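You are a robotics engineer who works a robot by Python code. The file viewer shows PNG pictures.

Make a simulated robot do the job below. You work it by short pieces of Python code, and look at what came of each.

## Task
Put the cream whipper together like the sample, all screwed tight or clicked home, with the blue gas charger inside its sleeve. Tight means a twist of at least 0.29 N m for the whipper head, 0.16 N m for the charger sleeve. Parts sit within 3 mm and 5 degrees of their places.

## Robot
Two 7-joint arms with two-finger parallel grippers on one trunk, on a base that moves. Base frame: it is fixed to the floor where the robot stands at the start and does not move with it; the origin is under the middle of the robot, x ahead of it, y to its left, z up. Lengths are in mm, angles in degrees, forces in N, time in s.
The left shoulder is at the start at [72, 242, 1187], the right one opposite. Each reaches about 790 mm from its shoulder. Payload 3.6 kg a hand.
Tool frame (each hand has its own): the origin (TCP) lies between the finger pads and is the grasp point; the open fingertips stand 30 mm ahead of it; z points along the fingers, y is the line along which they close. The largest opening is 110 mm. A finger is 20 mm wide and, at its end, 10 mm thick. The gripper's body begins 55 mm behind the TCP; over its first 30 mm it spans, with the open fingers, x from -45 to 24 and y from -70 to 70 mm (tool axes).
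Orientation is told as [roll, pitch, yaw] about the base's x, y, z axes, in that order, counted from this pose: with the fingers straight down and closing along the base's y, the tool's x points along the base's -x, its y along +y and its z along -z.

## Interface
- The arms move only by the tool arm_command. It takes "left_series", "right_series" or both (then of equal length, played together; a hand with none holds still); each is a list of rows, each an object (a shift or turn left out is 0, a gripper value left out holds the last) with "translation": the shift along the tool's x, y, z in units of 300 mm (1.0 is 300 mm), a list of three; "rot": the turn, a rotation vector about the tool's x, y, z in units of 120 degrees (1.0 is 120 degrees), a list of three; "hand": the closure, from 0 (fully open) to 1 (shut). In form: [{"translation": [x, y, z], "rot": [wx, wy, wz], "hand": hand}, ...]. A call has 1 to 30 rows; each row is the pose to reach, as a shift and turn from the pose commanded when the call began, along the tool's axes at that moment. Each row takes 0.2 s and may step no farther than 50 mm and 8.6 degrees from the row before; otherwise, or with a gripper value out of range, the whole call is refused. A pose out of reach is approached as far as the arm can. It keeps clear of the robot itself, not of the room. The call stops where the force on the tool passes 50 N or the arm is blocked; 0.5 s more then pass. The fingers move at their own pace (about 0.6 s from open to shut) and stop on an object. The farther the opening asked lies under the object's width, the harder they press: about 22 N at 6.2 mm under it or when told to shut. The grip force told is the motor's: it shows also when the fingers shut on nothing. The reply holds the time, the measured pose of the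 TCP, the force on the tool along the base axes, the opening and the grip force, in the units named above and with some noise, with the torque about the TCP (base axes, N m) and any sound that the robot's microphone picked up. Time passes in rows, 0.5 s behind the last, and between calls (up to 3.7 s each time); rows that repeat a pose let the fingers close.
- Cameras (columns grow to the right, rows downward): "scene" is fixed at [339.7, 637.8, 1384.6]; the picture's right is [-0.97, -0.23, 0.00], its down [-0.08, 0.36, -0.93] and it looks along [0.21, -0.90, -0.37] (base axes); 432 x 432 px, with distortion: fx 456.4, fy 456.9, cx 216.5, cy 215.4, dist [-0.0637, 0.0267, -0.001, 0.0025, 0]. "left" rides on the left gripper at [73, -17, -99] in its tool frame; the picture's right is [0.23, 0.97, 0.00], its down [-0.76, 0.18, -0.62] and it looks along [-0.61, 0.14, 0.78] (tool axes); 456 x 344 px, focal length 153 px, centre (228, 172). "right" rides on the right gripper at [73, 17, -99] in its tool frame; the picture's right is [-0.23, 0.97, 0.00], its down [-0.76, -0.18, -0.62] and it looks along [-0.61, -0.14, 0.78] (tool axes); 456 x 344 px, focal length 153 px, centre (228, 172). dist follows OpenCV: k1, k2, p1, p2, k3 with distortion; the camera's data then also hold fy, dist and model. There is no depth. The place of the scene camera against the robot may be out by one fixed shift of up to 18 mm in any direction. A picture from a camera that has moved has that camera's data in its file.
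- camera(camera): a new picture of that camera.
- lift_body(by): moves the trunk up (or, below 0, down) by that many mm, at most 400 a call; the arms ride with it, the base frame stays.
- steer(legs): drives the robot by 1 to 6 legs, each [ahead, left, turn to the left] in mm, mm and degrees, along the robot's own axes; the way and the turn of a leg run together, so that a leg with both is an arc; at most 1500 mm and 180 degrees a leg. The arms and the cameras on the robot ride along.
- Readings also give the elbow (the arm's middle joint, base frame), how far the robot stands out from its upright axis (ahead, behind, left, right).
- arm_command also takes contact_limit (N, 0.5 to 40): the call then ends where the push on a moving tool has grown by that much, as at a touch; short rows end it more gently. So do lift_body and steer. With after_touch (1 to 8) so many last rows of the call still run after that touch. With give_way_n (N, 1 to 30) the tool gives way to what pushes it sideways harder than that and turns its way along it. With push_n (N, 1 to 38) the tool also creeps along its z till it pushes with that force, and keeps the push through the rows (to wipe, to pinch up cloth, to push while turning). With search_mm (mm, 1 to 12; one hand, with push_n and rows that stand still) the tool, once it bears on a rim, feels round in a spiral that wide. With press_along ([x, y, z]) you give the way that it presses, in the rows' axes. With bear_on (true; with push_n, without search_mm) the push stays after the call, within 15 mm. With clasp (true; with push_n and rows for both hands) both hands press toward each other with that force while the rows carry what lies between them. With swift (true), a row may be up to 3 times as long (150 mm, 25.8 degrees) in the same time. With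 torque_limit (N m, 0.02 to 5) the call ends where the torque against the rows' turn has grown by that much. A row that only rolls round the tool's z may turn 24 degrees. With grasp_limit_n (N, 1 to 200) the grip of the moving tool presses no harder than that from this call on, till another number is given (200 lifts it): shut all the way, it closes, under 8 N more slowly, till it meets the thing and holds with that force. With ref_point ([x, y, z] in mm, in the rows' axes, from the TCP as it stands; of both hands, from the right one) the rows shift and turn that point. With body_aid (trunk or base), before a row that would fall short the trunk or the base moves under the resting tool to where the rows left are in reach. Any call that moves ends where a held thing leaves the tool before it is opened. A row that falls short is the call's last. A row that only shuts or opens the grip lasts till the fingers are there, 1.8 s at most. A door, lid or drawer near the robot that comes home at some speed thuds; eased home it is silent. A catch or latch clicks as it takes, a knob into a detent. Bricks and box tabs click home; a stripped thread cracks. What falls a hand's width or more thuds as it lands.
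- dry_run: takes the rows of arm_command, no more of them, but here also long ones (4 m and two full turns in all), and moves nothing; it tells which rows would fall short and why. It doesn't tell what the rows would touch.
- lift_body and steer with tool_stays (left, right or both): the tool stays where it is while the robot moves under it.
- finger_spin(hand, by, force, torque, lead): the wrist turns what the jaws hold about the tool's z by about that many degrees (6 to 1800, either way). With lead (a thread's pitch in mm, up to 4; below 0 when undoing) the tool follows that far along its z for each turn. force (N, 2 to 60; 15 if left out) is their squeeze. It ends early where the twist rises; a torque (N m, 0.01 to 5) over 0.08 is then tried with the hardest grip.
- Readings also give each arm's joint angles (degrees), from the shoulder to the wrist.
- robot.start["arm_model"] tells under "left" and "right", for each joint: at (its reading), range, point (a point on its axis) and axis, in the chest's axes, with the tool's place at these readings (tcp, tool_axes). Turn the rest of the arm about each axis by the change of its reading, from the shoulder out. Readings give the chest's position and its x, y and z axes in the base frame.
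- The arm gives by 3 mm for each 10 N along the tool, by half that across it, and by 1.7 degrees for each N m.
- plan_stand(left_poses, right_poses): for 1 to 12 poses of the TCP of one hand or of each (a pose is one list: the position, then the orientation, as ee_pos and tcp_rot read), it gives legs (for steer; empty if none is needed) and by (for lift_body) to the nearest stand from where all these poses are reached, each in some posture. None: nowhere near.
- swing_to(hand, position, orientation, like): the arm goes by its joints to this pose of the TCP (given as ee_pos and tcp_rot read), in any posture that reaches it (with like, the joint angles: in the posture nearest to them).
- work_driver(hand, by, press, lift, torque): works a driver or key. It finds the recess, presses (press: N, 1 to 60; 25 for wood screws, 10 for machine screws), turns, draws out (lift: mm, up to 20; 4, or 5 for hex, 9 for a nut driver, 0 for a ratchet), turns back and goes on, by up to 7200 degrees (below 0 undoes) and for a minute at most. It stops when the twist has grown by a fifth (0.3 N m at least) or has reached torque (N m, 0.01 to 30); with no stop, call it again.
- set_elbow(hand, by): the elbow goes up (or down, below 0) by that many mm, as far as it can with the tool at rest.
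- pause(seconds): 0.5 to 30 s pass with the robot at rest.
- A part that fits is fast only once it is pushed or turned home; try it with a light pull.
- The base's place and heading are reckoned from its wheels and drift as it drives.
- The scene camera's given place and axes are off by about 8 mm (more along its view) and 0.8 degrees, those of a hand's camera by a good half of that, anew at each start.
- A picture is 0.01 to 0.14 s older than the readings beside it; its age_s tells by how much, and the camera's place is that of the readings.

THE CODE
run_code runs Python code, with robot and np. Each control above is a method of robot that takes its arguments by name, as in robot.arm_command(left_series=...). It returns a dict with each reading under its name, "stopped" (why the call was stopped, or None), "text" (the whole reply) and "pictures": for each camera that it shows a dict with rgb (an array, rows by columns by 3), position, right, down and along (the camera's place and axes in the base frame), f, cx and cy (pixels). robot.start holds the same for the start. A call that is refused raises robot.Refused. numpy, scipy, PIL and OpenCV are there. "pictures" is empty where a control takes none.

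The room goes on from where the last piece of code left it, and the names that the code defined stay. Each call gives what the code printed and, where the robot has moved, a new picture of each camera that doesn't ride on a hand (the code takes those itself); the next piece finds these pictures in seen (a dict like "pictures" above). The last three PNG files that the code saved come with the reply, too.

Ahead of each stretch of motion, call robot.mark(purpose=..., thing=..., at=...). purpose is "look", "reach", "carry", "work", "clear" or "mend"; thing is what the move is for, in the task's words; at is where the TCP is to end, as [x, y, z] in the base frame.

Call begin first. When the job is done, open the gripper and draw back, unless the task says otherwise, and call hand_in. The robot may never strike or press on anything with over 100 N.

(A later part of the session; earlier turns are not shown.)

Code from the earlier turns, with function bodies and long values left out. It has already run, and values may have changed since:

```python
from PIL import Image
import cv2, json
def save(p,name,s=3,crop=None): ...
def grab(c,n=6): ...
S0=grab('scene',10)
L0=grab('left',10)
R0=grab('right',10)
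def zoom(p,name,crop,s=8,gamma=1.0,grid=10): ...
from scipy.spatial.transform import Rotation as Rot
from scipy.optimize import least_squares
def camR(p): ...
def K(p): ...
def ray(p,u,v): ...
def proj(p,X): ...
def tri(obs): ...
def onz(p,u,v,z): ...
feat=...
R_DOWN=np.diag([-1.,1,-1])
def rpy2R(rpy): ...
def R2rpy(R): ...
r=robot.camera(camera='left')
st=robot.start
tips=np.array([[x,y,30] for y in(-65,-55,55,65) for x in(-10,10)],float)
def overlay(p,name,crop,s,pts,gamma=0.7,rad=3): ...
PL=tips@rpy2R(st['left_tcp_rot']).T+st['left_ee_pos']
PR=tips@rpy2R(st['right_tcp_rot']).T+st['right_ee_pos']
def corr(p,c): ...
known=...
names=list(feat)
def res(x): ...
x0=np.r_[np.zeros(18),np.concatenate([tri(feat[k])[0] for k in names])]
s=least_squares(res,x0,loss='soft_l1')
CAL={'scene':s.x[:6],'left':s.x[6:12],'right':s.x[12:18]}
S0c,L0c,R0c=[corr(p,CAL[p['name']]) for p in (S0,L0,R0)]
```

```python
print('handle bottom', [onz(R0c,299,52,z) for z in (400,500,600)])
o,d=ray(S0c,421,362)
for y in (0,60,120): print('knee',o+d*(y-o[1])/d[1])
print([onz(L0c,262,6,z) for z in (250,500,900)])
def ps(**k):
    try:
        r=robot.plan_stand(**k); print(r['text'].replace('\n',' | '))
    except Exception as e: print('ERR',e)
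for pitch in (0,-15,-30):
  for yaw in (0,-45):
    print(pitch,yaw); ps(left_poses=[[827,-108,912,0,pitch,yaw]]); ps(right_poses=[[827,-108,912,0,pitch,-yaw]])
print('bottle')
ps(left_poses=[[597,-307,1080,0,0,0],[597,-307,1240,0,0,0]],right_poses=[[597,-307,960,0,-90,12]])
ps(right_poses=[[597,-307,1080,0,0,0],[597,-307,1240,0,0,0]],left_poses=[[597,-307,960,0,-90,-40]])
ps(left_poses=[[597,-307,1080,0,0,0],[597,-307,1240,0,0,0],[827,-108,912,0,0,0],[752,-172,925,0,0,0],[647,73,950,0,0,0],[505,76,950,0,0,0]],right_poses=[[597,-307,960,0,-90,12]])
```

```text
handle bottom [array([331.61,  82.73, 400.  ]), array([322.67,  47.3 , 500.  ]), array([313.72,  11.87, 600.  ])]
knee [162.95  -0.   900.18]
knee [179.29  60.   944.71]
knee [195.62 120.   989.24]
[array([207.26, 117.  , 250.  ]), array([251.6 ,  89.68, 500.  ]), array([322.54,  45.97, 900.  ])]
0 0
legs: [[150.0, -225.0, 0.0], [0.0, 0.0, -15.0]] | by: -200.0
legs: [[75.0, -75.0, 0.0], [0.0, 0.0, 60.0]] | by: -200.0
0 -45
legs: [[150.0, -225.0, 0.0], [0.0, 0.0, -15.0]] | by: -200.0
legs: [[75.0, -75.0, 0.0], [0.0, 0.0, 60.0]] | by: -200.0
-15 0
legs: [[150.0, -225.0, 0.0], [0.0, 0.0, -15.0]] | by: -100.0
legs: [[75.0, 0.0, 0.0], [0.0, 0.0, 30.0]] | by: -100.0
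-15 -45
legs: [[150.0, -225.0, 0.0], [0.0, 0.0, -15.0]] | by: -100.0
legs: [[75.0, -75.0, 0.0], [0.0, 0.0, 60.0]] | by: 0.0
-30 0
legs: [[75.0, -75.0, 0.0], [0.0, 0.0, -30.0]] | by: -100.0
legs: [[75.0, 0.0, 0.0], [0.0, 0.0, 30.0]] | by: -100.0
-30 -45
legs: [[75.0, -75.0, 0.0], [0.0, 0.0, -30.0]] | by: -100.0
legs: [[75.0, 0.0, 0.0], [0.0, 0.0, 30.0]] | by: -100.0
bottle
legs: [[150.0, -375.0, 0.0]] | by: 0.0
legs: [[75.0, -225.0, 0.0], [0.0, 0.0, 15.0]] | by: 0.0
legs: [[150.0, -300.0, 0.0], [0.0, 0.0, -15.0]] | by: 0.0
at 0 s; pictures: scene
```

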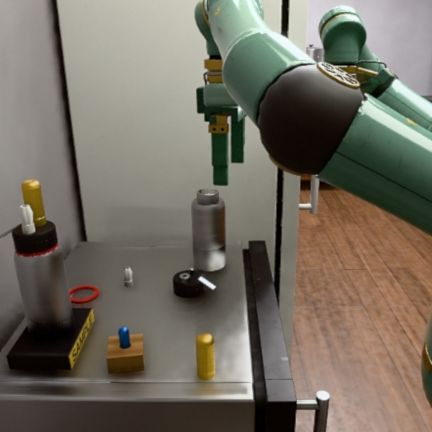

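```python
AM=robot.start['arm_model']
def fk(side,q):
    m=AM[side]; R=np.eye(3); t=np.zeros(3); pts=[]
    for i in range(7):
        a=np.array(m['axis'][i]); a=a/np.linalg.norm(a); p=np.array(m['point'][i])
        pts.append(R@p+t)
        Ri=Rot.from_rotvec(a*np.radians(q[i]-m['at'][i])).as_matrix()
        t=R@(p-Ri@p)+t; R=R@Ri
    return R@np.array(m['tcp'])+t, R@np.array(m['tool_axes']).T, np.array(pts)
CH_R=np.array(st['chest axes']).T; CH_p=np.array(st['chest position'])
for sd in ('left','right'):
    p,R,pts=fk(sd,AM[sd]['at']); print(CH_R@p+CH_p,R2rpy(CH_R@R)); print(pts@CH_R.T+CH_p)
    p,R,pts=fk(sd,[0,0,0,0,0,0,0]); print('zero',p,R,pts)
    p,R,pts=fk(sd,[0,0,0,90,0,0,0]); print('el90',p,R)
def vline(a,b):
    out=[]
    for (p1,u1,v1) in a:
        for (p2,u2,v2) in b:
            o1,d1=ray(p1,u1,v1);o2,d2=ray(p2,u2,v2)
            t=np.linalg.solve(np.array([d1[:2],-d2[:2]]).T,(o2-o1)[:2]); out.append(np.r_[(o1+t[0]*d1),(o2+t[1]*d2)[2]])
    return np.array(out)
print('gap',vline([(S0c,285,10),(S0c,278,250)],[(R0c,0,305),(R0c,100,195)]))
print('front',vline([(S0c,307,10),(S0c,297,250)],[(R0c,0,270),(R0c,100,176)]))
zoom(R0,'a.png',(200,0,330,60),9,0.8)
zoom(L0,'b.png',(220,0,300,50),12,0.7)
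zoom(R0,'c.png',(0,80,220,320),5,0.8)
```

```text
[ 474.92   15.99 1236.83] [-0.29 -0.35  0.15]
[[  71.32  173.7  1186.69]
 [  71.32  241.8  1186.7 ]
 [ 154.5   255.59 1227.24]
 [ 350.75  259.38 1327.37]
 [ 406.39  190.58 1366.19]
 [ 473.73   16.97 1426.83]
 [ 474.03   16.68 1371.8 ]]
zero [  19.86  241.68 -789.74] [[-1. -0.  0.]
 [-0.  1. -0.]
 [-0. -0. -1.]] [[  19.4   173.8     0.2 ]
 [  19.41  241.9     0.19]
 [  19.41  241.82  -93.36]
 [  48.63  241.84 -311.76]
 [  19.57  241.78 -403.91]
 [  19.7   241.75 -599.74]
 [  19.76  241.72 -654.77]]
el90 [ 526.61  241.81 -340.53] [[ 0. -0.  1.]
 [-0.  1.  0.]
 [-1. -0.  0.]]
[ 321.54 -255.61 1212.45] [-0.    0.01  0.  ]
[[  71.32 -173.6  1186.66]
 [  71.22 -241.6  1186.67]
 [ 111.72 -323.   1209.11]
 [ 224.34 -498.91 1279.37]
 [ 269.53 -429.82 1329.64]
 [ 321.57 -255.63 1402.47]
 [ 321.47 -255.62 1347.5 ]]
zero [  20.08 -241.56 -789.8 ] [[-1. -0.  0.]
 [-0.  1. -0.]
 [-0. -0. -1.]] [[  19.4  -173.5     0.2 ]
 [  19.46 -241.5     0.29]
 [  19.54 -241.48  -93.36]
 [  48.83 -241.45 -311.77]
 [  19.71 -241.47 -403.94]
 [  19.81 -241.48 -599.78]
 [  19.93 -241.53 -654.75]]
el90 [ 526.86 -241.43 -340.52] [[ 0.  0.  1.]
 [-0.  1. -0.]
 [-1. -0.  0.]]
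gap [[ 467.46 -645.42 1465.6  1254.51]
 [ 466.76 -638.14 1465.17 1031.05]
 [ 460.76 -632.93  780.78 1256.24]
 [ 460.12 -625.93  784.07 1039.61]]
front [[ 407.84 -593.28 1461.35 1231.01]
 [ 407.32 -583.31 1460.77 1036.35]
 [ 400.01 -575.73  813.03 1234.96]
 [ 399.57 -566.38  817.39 1049.86]]
at 0 s; pictures: a.png, b.png, c.png
```

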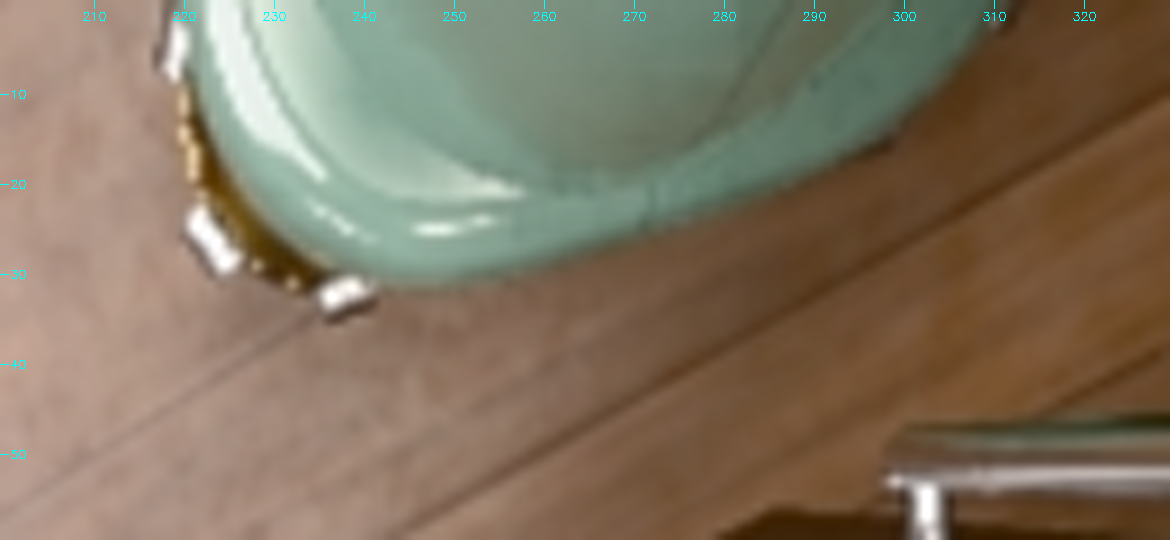

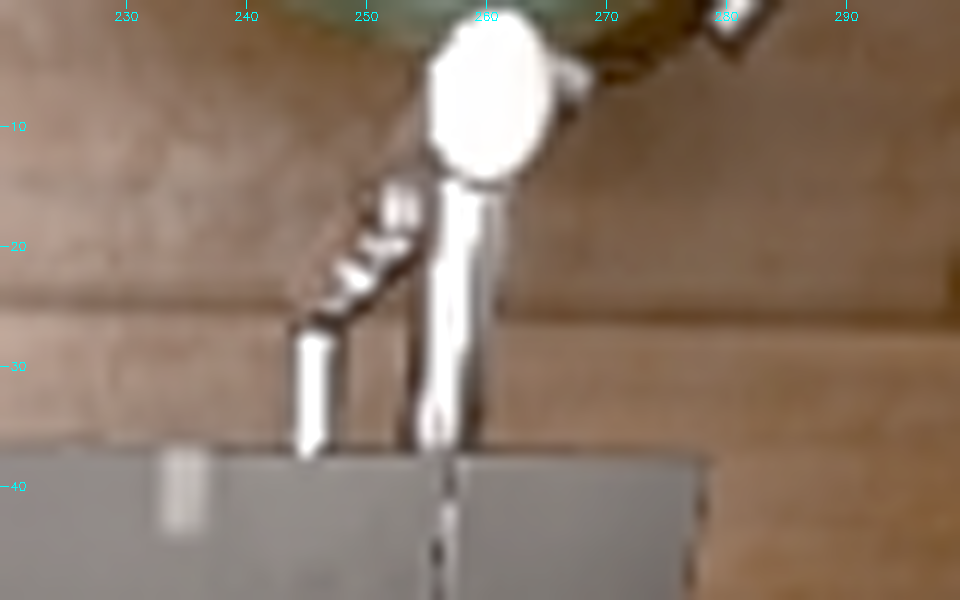

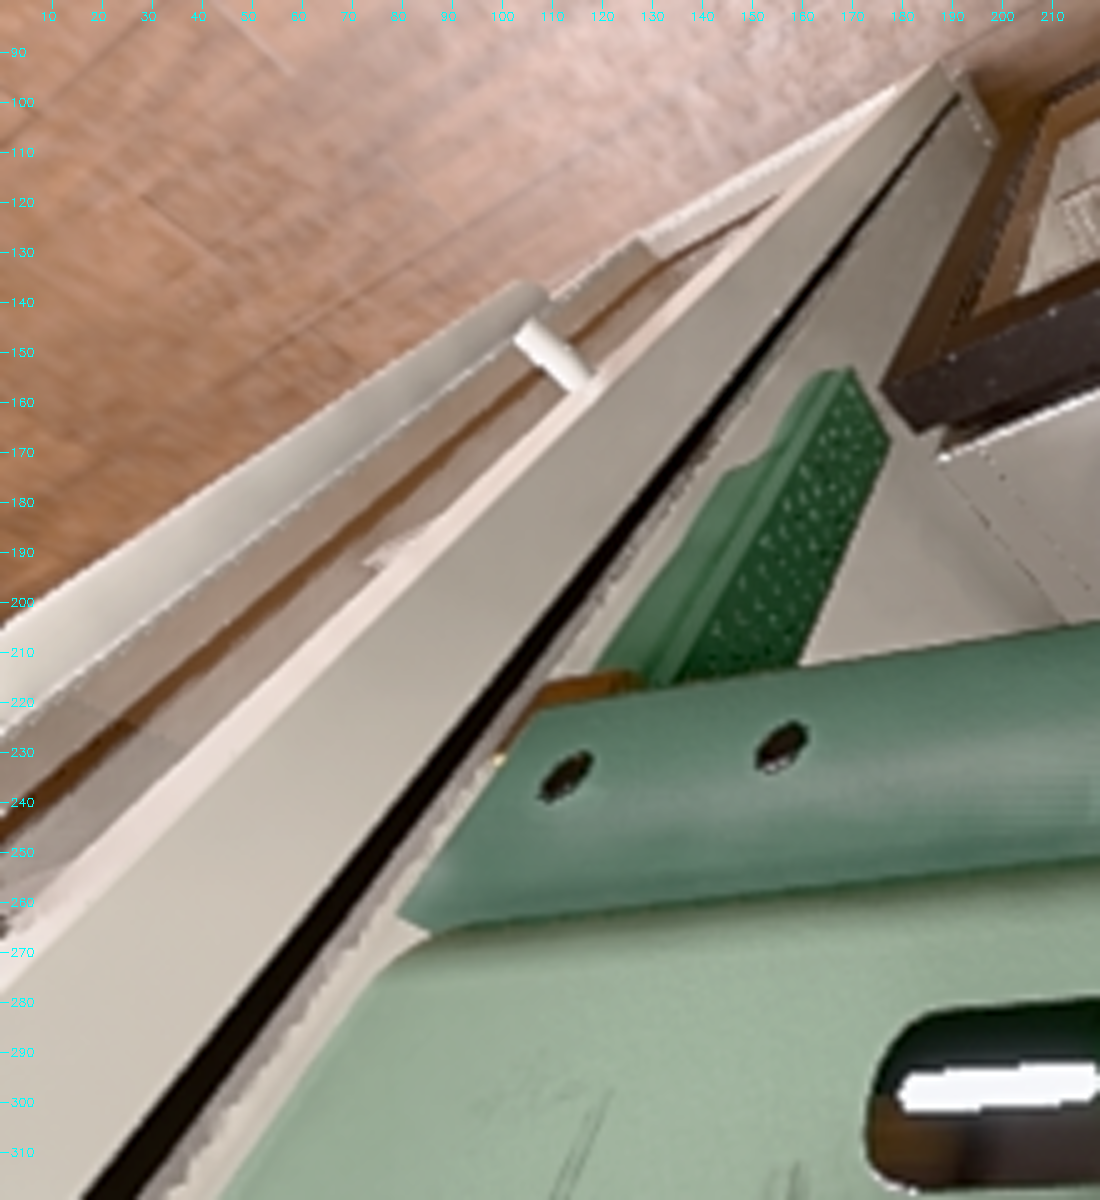

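```python
for z in (60,150): print([onz(R0c,u,v,z) for u,v in [(238,34),(223,28),(217,6),(298,15),(311,2)]],[onz(L0c,u,v,z) for u,v in [(267,9),(281,3)]])
def chest_at(x,y,th):
    Rz=Rot.from_euler('z',th,degrees=True).as_matrix(); return Rz@CH_R, Rz@CH_p+[x,y,0]
def ik(side,pos,R,ch,q0,elbow=None,we=0.02,wq=0.01):
    lo,hi=np.array(AM[side]['range']).T
    q0=np.clip(q0,lo+.01,hi-.01)
    def f(q):
        p,Rr,pts=fk(side,q)
        e=[ch[0]@p+ch[1]-pos, 300*Rot.from_matrix((ch[0]@Rr)@R.T).as_rotvec(), wq*(q-q0)]
        if elbow is not None: e.append(we*(ch[0]@pts[3]+ch[1]-elbow))
        return np.concatenate(e)
    s=least_squares(f,q0,bounds=(lo,hi))
    p,Rr,pts=fk(side,s.x)
    return s.x,np.linalg.norm(s.fun[:6]),ch[0]@pts[3]+ch[1]
ch=chest_at(140,-230,-12)
print('shoulders',ch[0]@[19.4,242,0]+ch[1],ch[0]@[19.4,-242,0]+ch[1])
q=np.array(AM['left']['at'])
for nm,pos,rpy in [('ring',[827,-108,911],[0,0,0]),('ring',[822,-108,911],[0,-10,0]),('bottle',[597,-307,1080],[0,0,0]),('head',[604,-175,914],[0,0,-7]),('noz',[752,-172,925],[0,0,0]),('bottle hi',[597,-307,1240],[0,0,0]),('chg',[647,73,950],[0,0,0]),('slv',[505,76,960],[0,0,0])]:
    print(nm,*ik('left',np.array(pos),rpy2R(rpy),ch,q))
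print()
rng=np.random.default_rng(0)
for roll in (0,180):
  for yaw in (5,20,35):
    R=rpy2R([0,-90,yaw])@Rot.from_euler('z',roll,degrees=True).as_matrix()
    sols=[]
    for k in range(14):
        q0=np.r_[0,5,0,100,rng.uniform(-160,160),rng.uniform(-60,60),rng.uniform(-160,160)]
        qq,e,el=ik('right',np.array([590,-310,985.]),R,ch,q0,elbow=np.array([170,-540,900]),wq=0.0005)
        if e<1 and not any(np.abs(qq-s_).max()<25 for s_ in sols): sols.append(qq); print(roll,yaw,qq,el)
```

```text
[array([ 189.16, -163.17,   60.  ]), array([ 142.82, -245.52,   60.  ]), array([  47.88, -256.26,   60.  ]), array([186.73, 188.05,  60.  ]), array([150.28, 255.58,  60.  ])] [array([178.09, 170.16,  60.  ]), array([137.84, 238.25,  60.  ])]
[array([ 193.55, -168.69,  150.  ]), array([ 150.54, -245.12,  150.  ]), array([  62.44, -255.08,  150.  ]), array([191.3 , 157.25, 150.  ]), array([157.47, 219.92, 150.  ])] [array([193.73, 158.04, 150.  ]), array([156.32, 221.34, 150.  ])]
shoulders [ 260.03   -8.21 1186.5 ] [ 159.4  -481.63 1186.46]
ring [ 91.03  21.84 -93.47  41.37 119.59 -96.97  61.19] 0.004404853195671361 [ 569.81   16.8  1146.79]
ring [ 89.98  30.79 -92.04  61.54 105.27 -87.84  70.41] 0.0033109090721498745 [ 561.71   65.17 1144.6 ]
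bottle [ 105.57   14.75  -84.     92.33  138.57 -120.52  131.64] 0.001776196782662037 [ 570.26  -21.76 1228.67]
head [  80.96   38.56  -84.09  110.33  110.84 -109.47  111.34] 0.003607560462944418 [ 541.26  107.5  1111.31]
noz [  88.52   27.43  -86.64   70.66  114.76 -103.96   87.85] 0.0027358322605731565 [ 564.66   47.4  1138.92]
bottle hi [ 126.55   10.43  -84.73   75.99  164.   -133.32  131.54] 4.702309190837344 [ 533.57  -37.99 1336.63]
chg [  93.18   75.17  -92.59  108.55  117.2  -100.19   76.51] 0.004612430863082015 [ 426.36  257.   1175.68]
slv [ 107.22   95.95 -107.33  139.86  115.01 -102.9    88.46] 0.005654539574403394 [ 322.06  298.68 1177.43]

0 5 [ 14.87   8.29 -52.2  120.2  -35.48 -55.15  66.15] [ 207.13 -513.87  878.66]
0 5 [  14.88    8.27  -52.22  120.21  115.2    55.19 -143.13] [ 207.22 -513.81  878.67]
0 5 [ -7.93 -18.08 -30.55 120.23 149.37  26.01 172.  ] [ 126.32 -360.62  899.31]
0 20 [ 12.2   11.46 -42.99 122.66 -11.76 -36.58  38.85] [ 192.02 -531.44  879.06]
0 20 [  -6.45  -18.95  -20.9   122.65 -164.     38.83  124.54] [ 135.73 -362.33  897.67]
0 35 [ 11.7   11.63 -33.15 121.08  38.24 -32.39  -6.83] [ 191.37 -536.18  879.81]
0 35 [  27.6    27.76  -53.04  121.1   164.     26.86 -146.41] [ 242.49 -626.26  921.58]
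0 35 [  11.7    11.61  -33.13  121.1  -158.33   32.44  156.65] [ 191.42 -536.12  879.8 ]
180 5 [  14.88    8.28  -52.2   120.21  -35.46  -55.19 -113.86] [ 207.21 -513.84  878.67]
180 5 [ 14.89   8.26 -52.22 120.22 115.21  55.22  36.83] [ 207.28 -513.74  878.67]
180 5 [-10.35 -22.09 -28.36 120.21  -8.64 -24.05 172.  ] [ 121.56 -339.89  909.52]
180 20 [ 12.22  11.44 -43.01 122.7  149.41  36.66  20.07] [ 192.15 -531.36  879.07]
180 20 [  12.21   11.45  -43.    122.68  -11.75  -36.62 -141.15] [ 192.09 -531.41  879.07]
180 20 [ -0.24  -5.84 -28.79 122.67  16.84 -33.38 172.  ] [ 148.83 -432.04  877.35]
180 20 [  -6.47  -19.03  -20.88  122.67 -164.     38.89  -55.56] [ 135.73 -361.95  897.82]
180 35 [  11.71   11.6   -33.13  121.12 -158.38   32.47  -23.31] [ 191.47 -536.08  879.8 ]
180 35 [ 11.33  11.05 -32.64 121.11  39.14 -32.86 172.  ] [ 190.19 -532.95  879.13]
180 35 [  16.07   17.43  -38.91  121.11   26.81  -28.65 -172.  ] [ 205.73 -568.58  889.3 ]
180 35 [ 27.61  27.76 -53.04 121.12 164.    26.91  33.57] [ 242.54 -626.25  921.6 ]
at 0 s; pictures: none, as the robot has not moved
```

```python
import warnings; warnings.filterwarnings('ignore')
def Rz(a): return Rot.from_euler('z',a,degrees=True).as_matrix()
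STAND=(135,-240,-12)
ch1=chest_at(*STAND); ch0=chest_at(0,0,0)
B=np.array([597,-307,1005.]); yawR=22
ap=Rz(yawR)[:,0]
RR=rpy2R([0,-90,yawR])@Rz(180)
for d in (8,60,115):
    for q0 in ([12,11,-43,123,-12,-37,-141],[12,11,-33,121,-158,32,-23],[12,11,-43,121,150,36,20]):
        print(d,*ik('right',B-d*ap,RR,ch1,np.array(q0,float),elbow=np.array([180-d,-540,880]),wq=0.0005))
pre=B-115*ap
pre0=Rz(12)@(pre-[135,-240,0]); RR0=Rz(12)@RR
print(pre0,R2rpy(RR0),np.abs(rpy2R(R2rpy(RR0))-RR0).max())
qa=np.array(AM['right']['at'])
for q0 in ([12,11,-43,123,-12,-37,-141],[12,11,-33,121,-158,32,-23]):
    qb=ik('right',pre,RR,ch1,np.array(q0,float),elbow=np.array([65,-540,880]),wq=0.0005)[0]
    for t in np.linspace(0,1,9):
        p,R,pts=fk('right',qa+(qb-qa)*t); print(CH_R@p+CH_p,(CH_R@R)[:,2],CH_R@pts[3]+CH_p,CH_R@pts[5]+CH_p)
    print()
```

```text
8 [  13.35    8.21  -41.42  123.8    -2.6   -39.46 -149.65] 0.012966953667260774 [ 197.31 -526.2   878.21]
8 [  -5.4   -23.    -19.98  123.42 -164.     44.86  -60.97] 4.197966003463977 [ 142.15 -354.4   904.97]
8 [ 13.36   8.2  -41.42 123.82 157.02  39.5   10.03] 0.013008786176293287 [ 197.38 -526.16  878.22]
60 [   3.05   10.82  -38.33  133.25    0.21  -38.54 -156.78] 0.011402001967937034 [ 140.51 -529.81  876.  ]
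60 [ -13.13  -17.62  -21.58  133.23 -164.     45.85  -58.76] 0.36247897505743537 [  95.83 -371.56  903.02]
60 [  3.06  10.81 -38.33 133.27 160.33  38.59   3.4 ] 0.011450619388824185 [ 140.58 -529.77  875.99]
115 [  -8.92   13.96  -34.55  141.97    3.12  -34.94 -164.79] 0.005208465004795507 [  75.74 -534.86  886.53]
115 [ -19.73   -5.58  -23.54  141.98 -164.     40.25  -48.57] 0.19772229073495265 [  44.07 -424.73  901.03]
115 [ -8.47  14.56 -35.   142.   164.    35.09  -1.13] 0.006789300128749517 [  77.47 -538.33  886.6 ]
[ 370.49  -33.79 1005.  ] [146.  90.   0.] 2.615689559012019e-16
[ 321.54 -255.61 1212.45] [-0. -0. -1.] [ 224.34 -498.91 1279.37] [ 321.57 -255.63 1402.47]
[ 324.12 -187.23 1154.36] [-0.16  0.18 -0.97] [ 268.22 -479.94 1238.05] [ 353.6  -222.33 1338.77]
[ 292.93 -110.15 1118.64] [-0.39  0.44 -0.81] [ 297.1  -458.79 1178.62] [ 367.16 -193.96 1272.17]
[ 252.01  -43.07 1123.72] [-0.59  0.67 -0.45] [ 304.26 -435.73 1107.52] [ 364.05 -171.07 1208.41]
[ 236.47   -0.14 1160.6 ] [-0.59  0.81  0.05] [ 285.89 -411.   1033.46] [ 347.66 -153.94 1151.36]
[ 265.05   14.36 1193.57] [-0.3   0.83  0.48] [ 241.7  -384.88  966.1 ] [ 321.83 -142.61 1102.77]
[ 323.42    6.11 1183.26] [0.18 0.75 0.63] [ 175.07 -357.62  914.67] [ 289.7  -136.84 1062.69]
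[ 371.76  -13.57 1114.06] [0.62 0.65 0.44] [  92.63 -329.49  886.62] [ 253.19 -136.19 1030.33]
[ 370.49  -33.79 1005.  ] [0.83 0.56 0.  ] [   3.34 -300.74  886.53] [ 212.94 -140.02 1004.99]

[ 321.54 -255.61 1212.45] [-0. -0. -1.] [ 224.34 -498.91 1279.37] [ 321.57 -255.63 1402.47]
[ 365.72 -201.74 1148.32] [ 0.07  0.05 -1.  ] [ 278.87 -471.2  1235.84] [ 353.13 -210.62 1337.71]
[ 380.33 -131.34 1086.54] [ 0.09  0.22 -0.97] [ 313.73 -439.23 1166.9 ] [ 363.53 -173.75 1271.  ]
[ 368.57  -55.   1043.51] [ 0.06  0.48 -0.87] [ 318.72 -403.71 1083.12] [ 356.81 -146.22 1209.78]
[ 346.29   11.82 1029.34] [ 0.04  0.74 -0.67] [ 289.28 -365.41  998.59] [ 338.96 -128.47 1157.29]
[ 333.78   53.71 1038.58] [ 0.1   0.92 -0.39] [ 227.42 -325.08  928.08] [ 315.05 -120.19 1112.84]
[ 341.77   60.1  1050.72] [ 0.29  0.95 -0.12] [ 141.33 -283.51  884.1 ] [ 287.17 -120.45 1073.68]
[ 361.91   28.7  1042.63] [0.57 0.82 0.03] [  43.74 -241.44  874.51] [ 254.17 -127.74 1037.57]
[ 370.5   -33.87 1004.92] [0.83 0.56 0.  ] [ -50.53 -199.6   901.03] [ 213.04 -140.23 1004.96]
at 0 s; pictures: none, as the robot has not moved
```

```python
yawR=40; ap=Rz(yawR)[:,0]; RR=rpy2R([0,-90,yawR])@Rz(180)
pre=B-70*ap
qb,e,el=ik('right',pre,RR,ch0,np.array([20,20,10,110,-100,70,-70.]),elbow=np.array([130,-330,880]),wq=0.0005); print(pre,qb,e,el)
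for t in np.linspace(0,1,11):
    p,R,pts=fk('right',qa+(qb-qa)*t); P=CH_R@p+CH_p; Rw=CH_R@R
    print(P,P+Rw@[0,65,30],P+Rw@[0,-65,30],'el',CH_R@pts[3]+CH_p,'wr',CH_R@pts[5]+CH_p)
q=qb
for t in np.linspace(0,1,11):
    q,e,el=ik('right',pre,RR,chest_at(*(np.array(STAND)*t)),q); print(q,round(e,1),el)
print(ik('right',B-8*ap,RR,ch1,q))
```

```text
[ 543.38 -352.   1005.  ] [  20.7    16.64   28.52   97.45 -114.95   82.98  -85.91] 0.01858738323168954 [ 159.68 -344.24  904.07]
[ 321.54 -255.61 1212.45] [ 321.53 -190.61 1182.44] [ 321.54 -320.61 1182.45] el [ 224.34 -498.91 1279.37] wr [ 321.57 -255.63 1402.47]
[ 348.73 -224.76 1212.07] [ 351.19 -156.69 1190.04] [ 349.35 -285.75 1174.6 ] el [ 254.04 -485.49 1259.79] wr [ 338.96 -247.19 1400.51]
[ 372.98 -193.88 1212.56] [ 378.28 -123.3  1201.75] [ 372.4  -248.1  1165.83] el [ 279.64 -471.41 1231.45] wr [ 358.05 -245.64 1394.78]
[ 395.78 -167.17 1214.58] [ 405.34  -96.28 1217.44] [ 391.41 -211.22 1158.32] el [ 298.93 -456.85 1195.47] wr [ 379.33 -252.18 1383.73]
[ 419.5  -149.05 1217.25] [ 435.84  -81.54 1234.59] [ 408.5  -179.21 1153.26] el [ 310.03 -441.91 1153.45] wr [ 402.59 -267.34 1365.  ]
[ 446.37 -143.53 1217.55] [ 472.53  -84.15 1247.78] [ 426.55 -156.39 1149.97] el [ 311.49 -426.67 1107.42] wr [ 426.28 -290.87 1335.85]
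[ 477.09 -153.64 1210.39] [ 515.64 -107.37 1249.1 ] [ 447.96 -146.82 1145.35] el [ 302.32 -411.11 1059.71] wr [ 447.24 -321.74 1293.81]
[ 509.5  -180.89 1189.6 ] [ 561.18 -152.05 1229.89] [ 473.23 -153.75 1134.17] el [ 282.07 -395.19 1012.87] wr [ 460.72 -358.15 1237.62]
[ 537.82 -224.92 1149.57] [ 600.4  -216.23 1183.23] [ 499.55 -179.07 1110.1 ] el [ 250.91 -378.82  969.58] wr [ 460.85 -397.67 1168.01]
[ 552.85 -283.38 1087.42] [ 620.72 -295.32 1106.8 ] [ 520.12 -222.83 1067.74] el [ 209.63 -361.88  932.49] wr [ 441.56 -437.4  1088.4 ]
[ 543.36 -351.99 1004.99] [ 608.13 -382.5  1005.  ] [ 524.56 -282.91 1004.99] el [ 159.68 -344.24  904.07] wr [ 397.84 -474.17 1005.05]
[  20.71   16.65   28.52   97.45 -114.95   82.98  -85.91] 0.0 [ 159.69 -344.26  904.08]
[  18.86   13.3    26.36  102.7  -117.23   81.63  -83.26] 0.0 [ 158.71 -353.01  895.85]
[  17.     10.07   23.85  107.49 -119.71   80.35  -80.92] 0.0 [ 157.79 -361.45  889.04]
[  15.09    6.95   21.01  111.85 -122.37   79.13  -78.88] 0.0 [ 156.84 -369.54  883.57]
[  13.1     3.92   17.84  115.79 -125.23   77.96  -77.13] 0.0 [ 155.76 -377.26  879.39]
[  10.99    0.98   14.33  119.34 -128.28   76.82  -75.69] 0.0 [ 154.47 -384.59  876.48]
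[   8.74   -1.88   10.49  122.47 -131.49   75.68  -74.56] 0.0 [ 152.87 -391.54  874.87]
[   6.31   -4.64    6.32  125.19 -134.84   74.5   -73.75] 0.0 [ 150.88 -398.16  874.6 ]
[   3.67   -7.3     1.83  127.48 -138.27   73.26  -73.27] 0.0 [ 148.43 -404.53  875.73]
[   0.8    -9.81   -2.95  129.33 -141.72   71.89  -73.12] 0.0 [ 145.44 -410.78  878.32]
[  -2.32  -12.16   -8.    130.71 -145.13   70.35  -73.27] 0.0 [ 141.93 -417.14  882.42]
(array([   4.17,  -17.99,  -11.97,  120.87, -150.41,   66.55,  -73.07]), np.float64(0.0003918690379642748), array([ 182.79, -392.68,  890.51]))
at 0 s; pictures: none, as the robot has not moved
```

```python
from scipy.spatial.transform import Slerp
LAST=dict(robot.start)
def upd(r):
    LAST.update({k:v for k,v in r.items() if k!='pictures'}); return r
def pose(side): return np.array(LAST[side+'_ee_pos'],float), rpy2R(LAST[side+'_tcp_rot'])
def show(r,sides=('left','right')):
    print('t',r.get('t'),'stopped:',r.get('stopped'))
    for l in r['text'].split('\n'):
        if any(l.startswith(o) for o in ('left','right') if o not in sides): continue
        if l.startswith(('t:','trunk travel','stands out','chest axes')): continue
        print('  ',l)
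def clos(gap): return float(np.clip(1-gap/110,0,1))
def torow(p0,R0_,p,R,gap=None):
    d={'translation':(R0_.T@(p-p0)/300).tolist(),'rot':(np.degrees(Rot.from_matrix(R0_.T@R).as_rotvec())/120).tolist()}
    if gap is not None: d['hand']=clos(gap)
    return d
def path(side,wps,step=35,astep=7.5,n=None,smooth=25):
    """wps: list of (pos,R). Corner-rounded, eased path; returns the poses."""
    p0,R0_=pose(side); P=[p0]+[np.array(w[0],float) for w in wps]; Rs=[R0_]
    for w in wps: Rs.append(Rs[-1] if w[1] is None else w[1])
    L=[max(np.linalg.norm(P[i+1]-P[i])/step,np.degrees(Rot.from_matrix(Rs[i].T@Rs[i+1]).magnitude())/astep,1e-3) for i in range(len(wps))]
    S=np.r_[0,np.cumsum(L)]; T=S[-1]
    N=n or int(np.ceil(T+1.5))
    v=np.ones(N)
    if N>=4: v[0]=.55; v[-1]=.35; v[-2]=.75
    s=np.cumsum(v)/v.sum()*T; s[-1]=T
    sl=Slerp(S,Rot.from_matrix(Rs)); P=np.array(P); out=[]
    for x in s:
        w=min(smooth/step,x,T-x); xs=np.linspace(x-w,x+w,9)
        out.append((np.array([np.interp(xs,S,P[:,k]).mean() for k in range(3)]),sl(min(x,T)).as_matrix()))
    return out
def rows(side,poses,gap=None):
    p0,R0_=pose(side)
    g=gap if isinstance(gap,list) else [gap]*len(poses)
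    return [torow(p0,R0_,p,R,gg) for (p,R),gg in zip(poses,g)]
def chest(): return np.array(LAST['chest axes']).T,np.array(LAST['chest position'])
def simq(side,poses,every=2):
    q=np.array(LAST[side+'_joint angles'])
    for i,(p,R) in enumerate(poses):
        q,e,el=ik(side,p,R,chest(),q)
        if i%every==0 or i==len(poses)-1: print(p,q,round(e,1),el)
    return q
print(np.degrees(Rot.from_matrix(R_DOWN.T@RR).as_rotvec()))
pp=path('right',[(pre-25*ap+[0,15,15],Slerp([0,1],Rot.from_matrix([R_DOWN,RR]))(0.93).as_matrix()),(pre,RR)],astep=8)
print(len(pp)); q=simq('right',pp)
print(robot.dry_run(right_series=rows('right',pp))['text'])
```

```text
[-104.09   37.89  104.09]
21
[ 328.77 -260.38 1206.8 ] [ 124.42   62.33  -74.98  123.59 -111.14  143.52 -162.95] 0.0 [ 220.5  -504.89 1268.18]
[ 350.82 -270.84 1185.72] [ 114.49   68.    -71.05  120.02 -104.15  132.31 -152.82] 0.0 [ 205.48 -520.61 1235.43]
[ 372.88 -281.29 1164.65] [ 105.91   73.27  -69.13  116.33  -95.48  119.3  -143.95] 0.0 [ 184.84 -532.61 1212.29]
[ 394.93 -291.75 1143.57] [  98.47   77.87  -69.14  112.67  -85.53  105.49 -136.79] 0.0 [ 163.49 -540.97 1197.32]
[ 416.99 -302.21 1122.49] [  91.86   81.5   -70.63  109.19  -74.32   91.58 -131.5 ] 0.0 [ 145.24 -546.18 1188.06]
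[ 439.04 -312.67 1101.41] [  85.78   83.95  -73.05  106.02  -61.55   78.09 -128.32] 0.0 [ 132.34 -548.99 1181.83]
[ 461.1  -323.13 1080.33] [  79.97   85.09  -75.76  103.28  -46.73   65.52 -127.64] 0.0 [ 125.65 -550.11 1176.24]
[ 483.16 -333.59 1059.25] [  74.09   84.91  -77.98  101.02  -29.25   54.44 -130.13] 0.0 [ 124.94 -549.91 1169.23]
[ 505.21 -344.05 1038.17] [  67.59   83.47  -78.63   99.22   -8.68   45.54 -136.44] 0.0 [ 129.17 -548.39 1159.  ]
[ 528.33 -352.29 1016.96] [  59.94   80.57  -76.44   97.9    14.52   38.85 -146.31] 0.0 [ 137.57 -544.8  1142.96]
[ 543.38 -352.   1005.  ] [  55.21   77.84  -73.48   97.44   28.39   35.31 -153.2 ] 0.0 [ 144.94 -540.77 1129.14]
every row is in reach
at 0 s; pictures: scene
```

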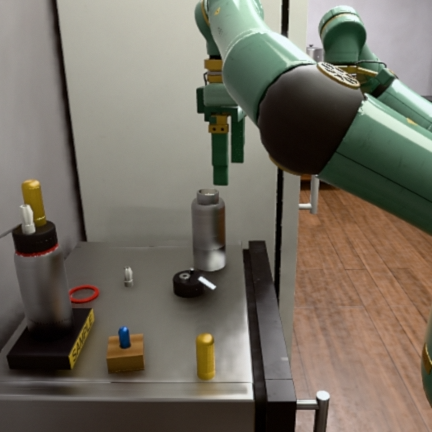

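```python
robot.mark(purpose='reach',thing='whipper bottle',at=pre.tolist())
r=upd(robot.arm_command(right_series=rows('right',pp))); show(r); print(r.keys())
```

```text
t 4.7 stopped: None
   left_ee_pos: [476.6, 16.2, 1236.7]
   left_tcp_rot: [-0.3, -0.3, 0.1]
   left_contact_force: [0.2, 0.4, -0.6]
   left_ft_torque: [0.01, 0.01, -0.02]
   left_finger_gap: 110.0
   left_finger_force: 0.1
   left_joint angles: [124.4, 8.5, -82.4, 72.0, 164.0, -137.6, 121.0]
   left_elbow: [351.6, 259.5, 1324.5]
   right_ee_pos: [542.0, -350.8, 1005.4]
   right_tcp_rot: [-10.2, 89.7, -150.1]
   right_contact_force: [1.0, 0.3, -0.2]
   right_ft_torque: [0.0, 0.03, 0.0]
   right_finger_gap: 110.2
   right_finger_force: 0.0
   right_joint angles: [54.1, 78.2, -72.3, 98.4, 28.8, 34.5, -153.3]
   right_elbow: [143.1, -539.4, 1128.3]
   right joints allow a turn about the tool's z of: [340.0, -20.0]
   robot x, y, heading: [0.8, -1.4, 0.2]
   chest position: [52.2, -0.2, 1188.9]
dict_keys(['stopped', 'text', 't', 'left_ee_pos', 'left_tcp_rot', 'left_contact_force', 'left_ft_torque', 'left_finger_gap', 'left_finger_force', 'left_joint angles', 'left_elbow', 'right_ee_pos', 'right_tcp_rot', 'right_contact_force', 'right_ft_torque', 'right_finger_gap', 'right_finger_force', 'right_joint angles', 'right_elbow', "right joints allow a turn about the tool's z of", 'trunk travel left (down, up)', 'robot x, y, heading', 'stands out', 'chest position', 'chest axes', 'pictures'])
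at 5 s; pictures: scene
```

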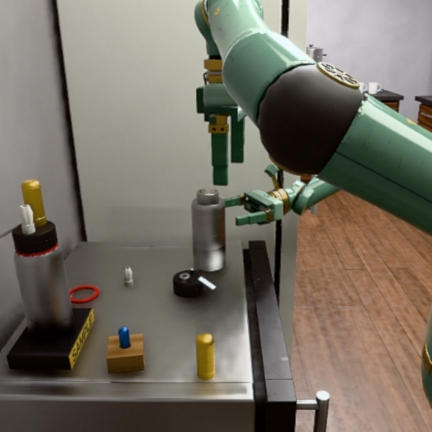

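```python
def G(c,n=6):
    p=grab(c,n); p['name']=c
    if c!='scene': p['tcp']=pose(c); p['gap']=LAST[c+'_finger_gap']
    return p
def C(p): return corr(p,CAL[p['name']])
S1=G('scene');R1=G('right')
def circ(c,r,n=48): 
    a=np.linspace(0,2*np.pi,n,endpoint=False); return np.array(c,float)+r*np.c_[np.cos(a),np.sin(a),0*a]
bp=np.r_[circ([597,-307,1064],24),circ([597,-307,1044],24),circ([597,-307,1030],36.5),circ([597,-307,879],36.5)]
overlay(C(R1),'a.png',(60,0,400,260),4,bp,0.8,2)
overlay(C(S1),'b.png',(170,150,340,310),7,bp,0.8,1)
q=np.array(LAST['right_joint angles']); p_,R_=pose('right')
for z in np.linspace(1128,900,7):
    q,e,el=ik('right',p_,R_,chest(),q,elbow=np.array([130,-540+(1128-z)**2/228**2*180,z]),we=0.05); print(q,round(e,1),el)
for t in np.linspace(0,1,6):
    q,e,el=ik('right',p_,R_,chest_at(*(np.array(STAND)*t)),q); print(q,round(e,1),el)
print(ik('right',B-8*ap,RR,ch1,q))
```

```text
[  48.77   77.64  -65.7    98.06   25.15   33.68 -149.95] 0.0 [ 140.66 -540.84 1123.42]
[  27.22   73.38  -38.37   98.05    7.43   30.13 -134.57] 0.0 [ 127.53 -535.54 1092.77]
[  15.68   66.18  -19.75   98.05  -17.85   29.7  -114.13] 0.0 [ 115.91 -523.16 1055.78]
[ 11.06  56.64  -6.4   98.04 -46.02  34.71 -94.71] 0.1 [ 108.66 -500.52 1013.49]
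[ 10.79  45.13   4.74  98.04 -71.    45.61 -83.13] 0.1 [ 109.83 -464.5   969.23]
[ 13.52  32.79  14.9   98.05 -91.34  60.4  -80.15] 0.0 [ 122.84 -416.94  931.59]
[  18.05   21.4    24.3    98.06 -108.18   76.04  -82.88] 0.1 [ 145.9  -366.62  908.68]
[  18.03   21.39   24.29   97.98 -108.15   76.05  -82.98] 0.0 [ 145.84 -366.5   909.08]
[  14.65   15.45   19.63  107.98 -113.6    72.9   -77.15] 0.0 [ 144.44 -387.33  893.38]
[  11.29    9.84   13.63  116.26 -120.05   70.28  -72.42] 0.0 [ 143.92 -406.24  882.29]
[   7.69    4.42    6.37  122.91 -127.44   68.1   -68.86] 0.0 [ 143.49 -422.81  875.53]
[   3.57   -0.85   -2.08  127.89 -135.48   66.14  -66.66] 0.0 [ 142.21 -436.94  873.36]
[  -1.33   -5.84  -11.59  131.09 -143.66   63.95  -65.89] 0.0 [ 139.15 -449.37  876.47]
(array([   5.66,  -12.12,  -15.51,  120.87, -148.52,   60.75,  -65.88]), np.float64(0.0004026190809989124), array([ 183.48, -422.45,  882.29]))
at 5 s; pictures: a.png, b.png
```

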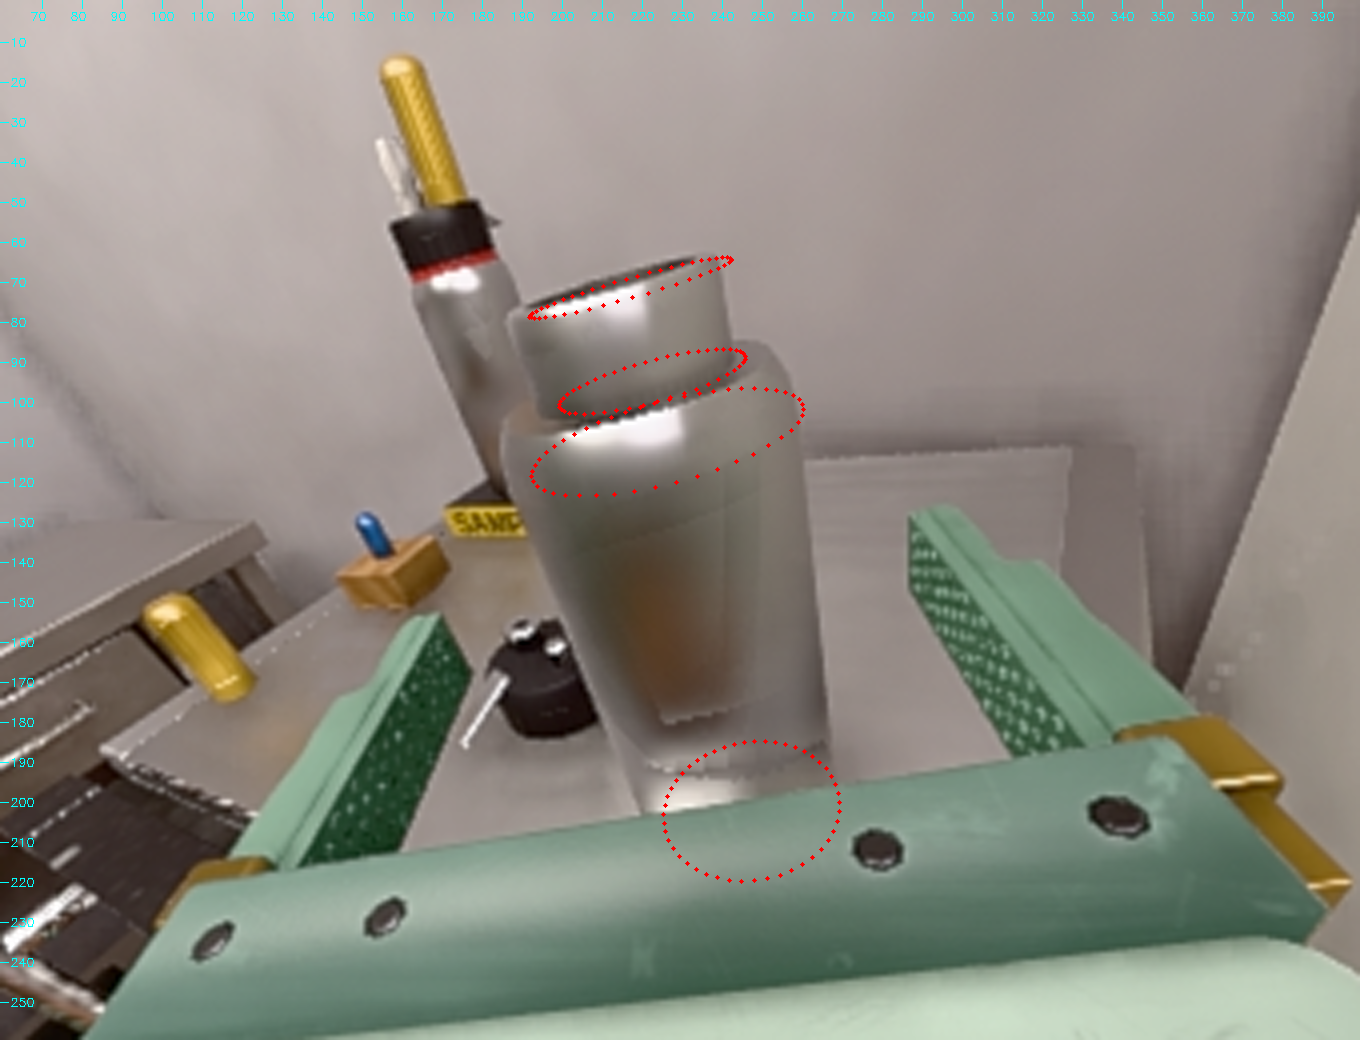

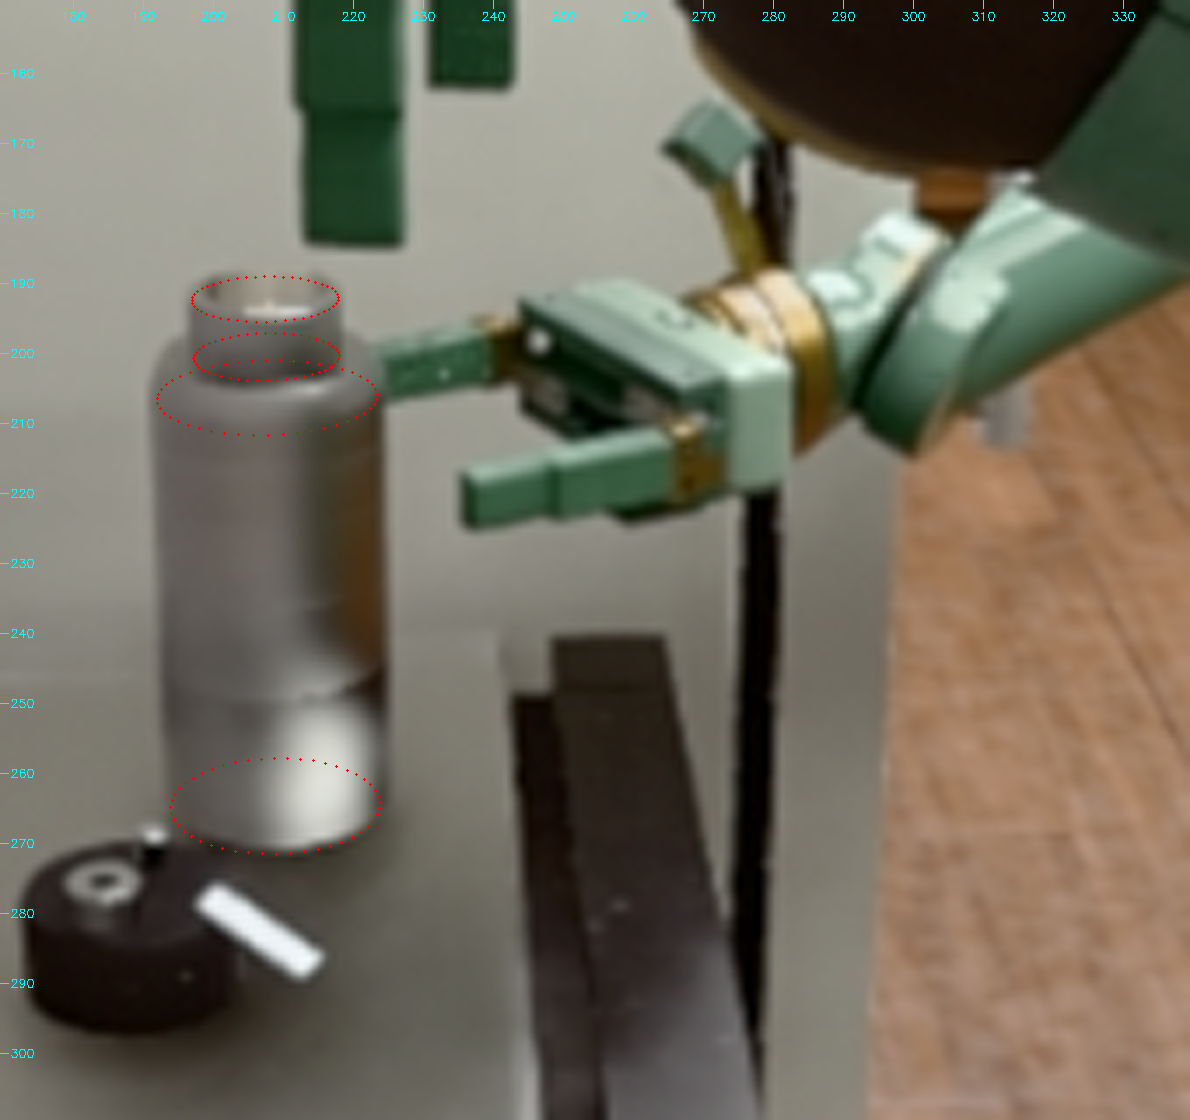

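```python
robot.mark(purpose='reach',thing='whipper bottle',at=pre.tolist())
r=upd(robot.set_elbow(hand='right',by=-190)); show(r,('right',))
q=np.array(LAST['right_joint angles']); p_,R_=pose('right')
for t in np.linspace(0,1,6):
    q,e,el=ik('right',p_,R_,chest_at(*(np.array(STAND)*t)),q); print(q,round(e,1),el)
print(ik('right',B-8*ap,RR,ch1,q))
```

```text
t 7.0 stopped: None
   right_ee_pos: [542.5, -350.4, 1005.3]
   right_tcp_rot: [-10.5, 89.7, -150.7]
   right_contact_force: [-0.1, 0.0, 1.0]
   right_ft_torque: [0.01, -0.01, -0.01]
   right_finger_gap: 110.2
   right_finger_force: 0.1
   right_joint angles: [10.9, 42.5, 6.8, 98.3, -75.4, 47.9, -81.8]
   right_elbow: [109.6, -455.9, 962.8]
   robot x, y, heading: [0.8, -1.4, 0.2]
   chest position: [52.2, 0.1, 1189.2]
[ 11.05  42.61   6.72  98.17 -75.5   47.82 -81.64] 0.0 [ 111.14 -455.34  960.96]
[  9.47  40.75   0.83 108.14 -82.1   39.54 -71.55] 0.0 [ 113.53 -497.59  951.18]
[  9.29  38.29  -6.26 116.38 -94.26  33.39 -58.81] 0.0 [ 121.98 -535.64  940.29]
[   9.     31.53  -11.7   123.   -113.09   34.32  -46.71] 0.0 [ 133.2  -553.44  917.94]
[   7.66   22.89  -17.26  127.94 -130.05   38.54  -40.59] 0.0 [ 143.31 -557.96  895.54]
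[   5.22   14.53  -24.18  131.09 -143.89   42.26  -38.65] 0.0 [ 150.55 -558.46  880.63]
(array([  13.07,    6.38,  -28.24,  120.87, -148.24,   42.46,  -39.  ]), np.float64(0.00045632504512315504), array([ 200.47, -522.28,  878.24]))
at 7 s; pictures: scene
```

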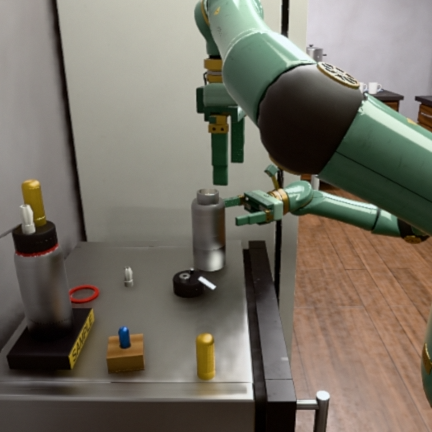

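```python
robot.mark(purpose='reach',thing='red seal ring',at=[604,-323,1237])
r=upd(robot.steer(legs=[[95,-135,-7.2]],tool_stays='right')); show(r)
S2=G('scene');R2=G('right');L2=G('left')
zoom(L2,'a.png',(0,0,456,344),3,0.8,50)
zoom(R2,'b.png',(0,0,456,344),3,0.8,50)
```

```text
t 11.4 stopped: None
   left_ee_pos: [560.6, -184.7, 1236.8]
   left_tcp_rot: [-0.4, -0.3, -7.2]
   left_contact_force: [-0.1, -0.1, -0.6]
   left_ft_torque: [0.0, 0.03, 0.01]
   left_finger_gap: 110.0
   left_finger_force: 0.0
   left_joint angles: [124.2, 8.6, -82.3, 72.1, 163.8, -137.5, 121.0]
   left_elbow: [469.7, 75.2, 1324.4]
   right_ee_pos: [541.7, -351.0, 1005.4]
   right_tcp_rot: [0.7, 89.7, -139.5]
   right_contact_force: [-0.4, -0.1, 0.1]
   right_ft_torque: [-0.04, 0.01, 0.0]
   right_finger_gap: 110.2
   right_finger_force: 0.1
   right_joint angles: [8.9, 37.2, -14.8, 123.7, -109.6, 27.8, -43.8]
   right_elbow: [132.3, -576.4, 936.1]
   robot x, y, heading: [85.6, -139.4, -7.5]
   chest position: [137.6, -145.9, 1190.5]
at 11 s; pictures: scene, a.png, b.png
```

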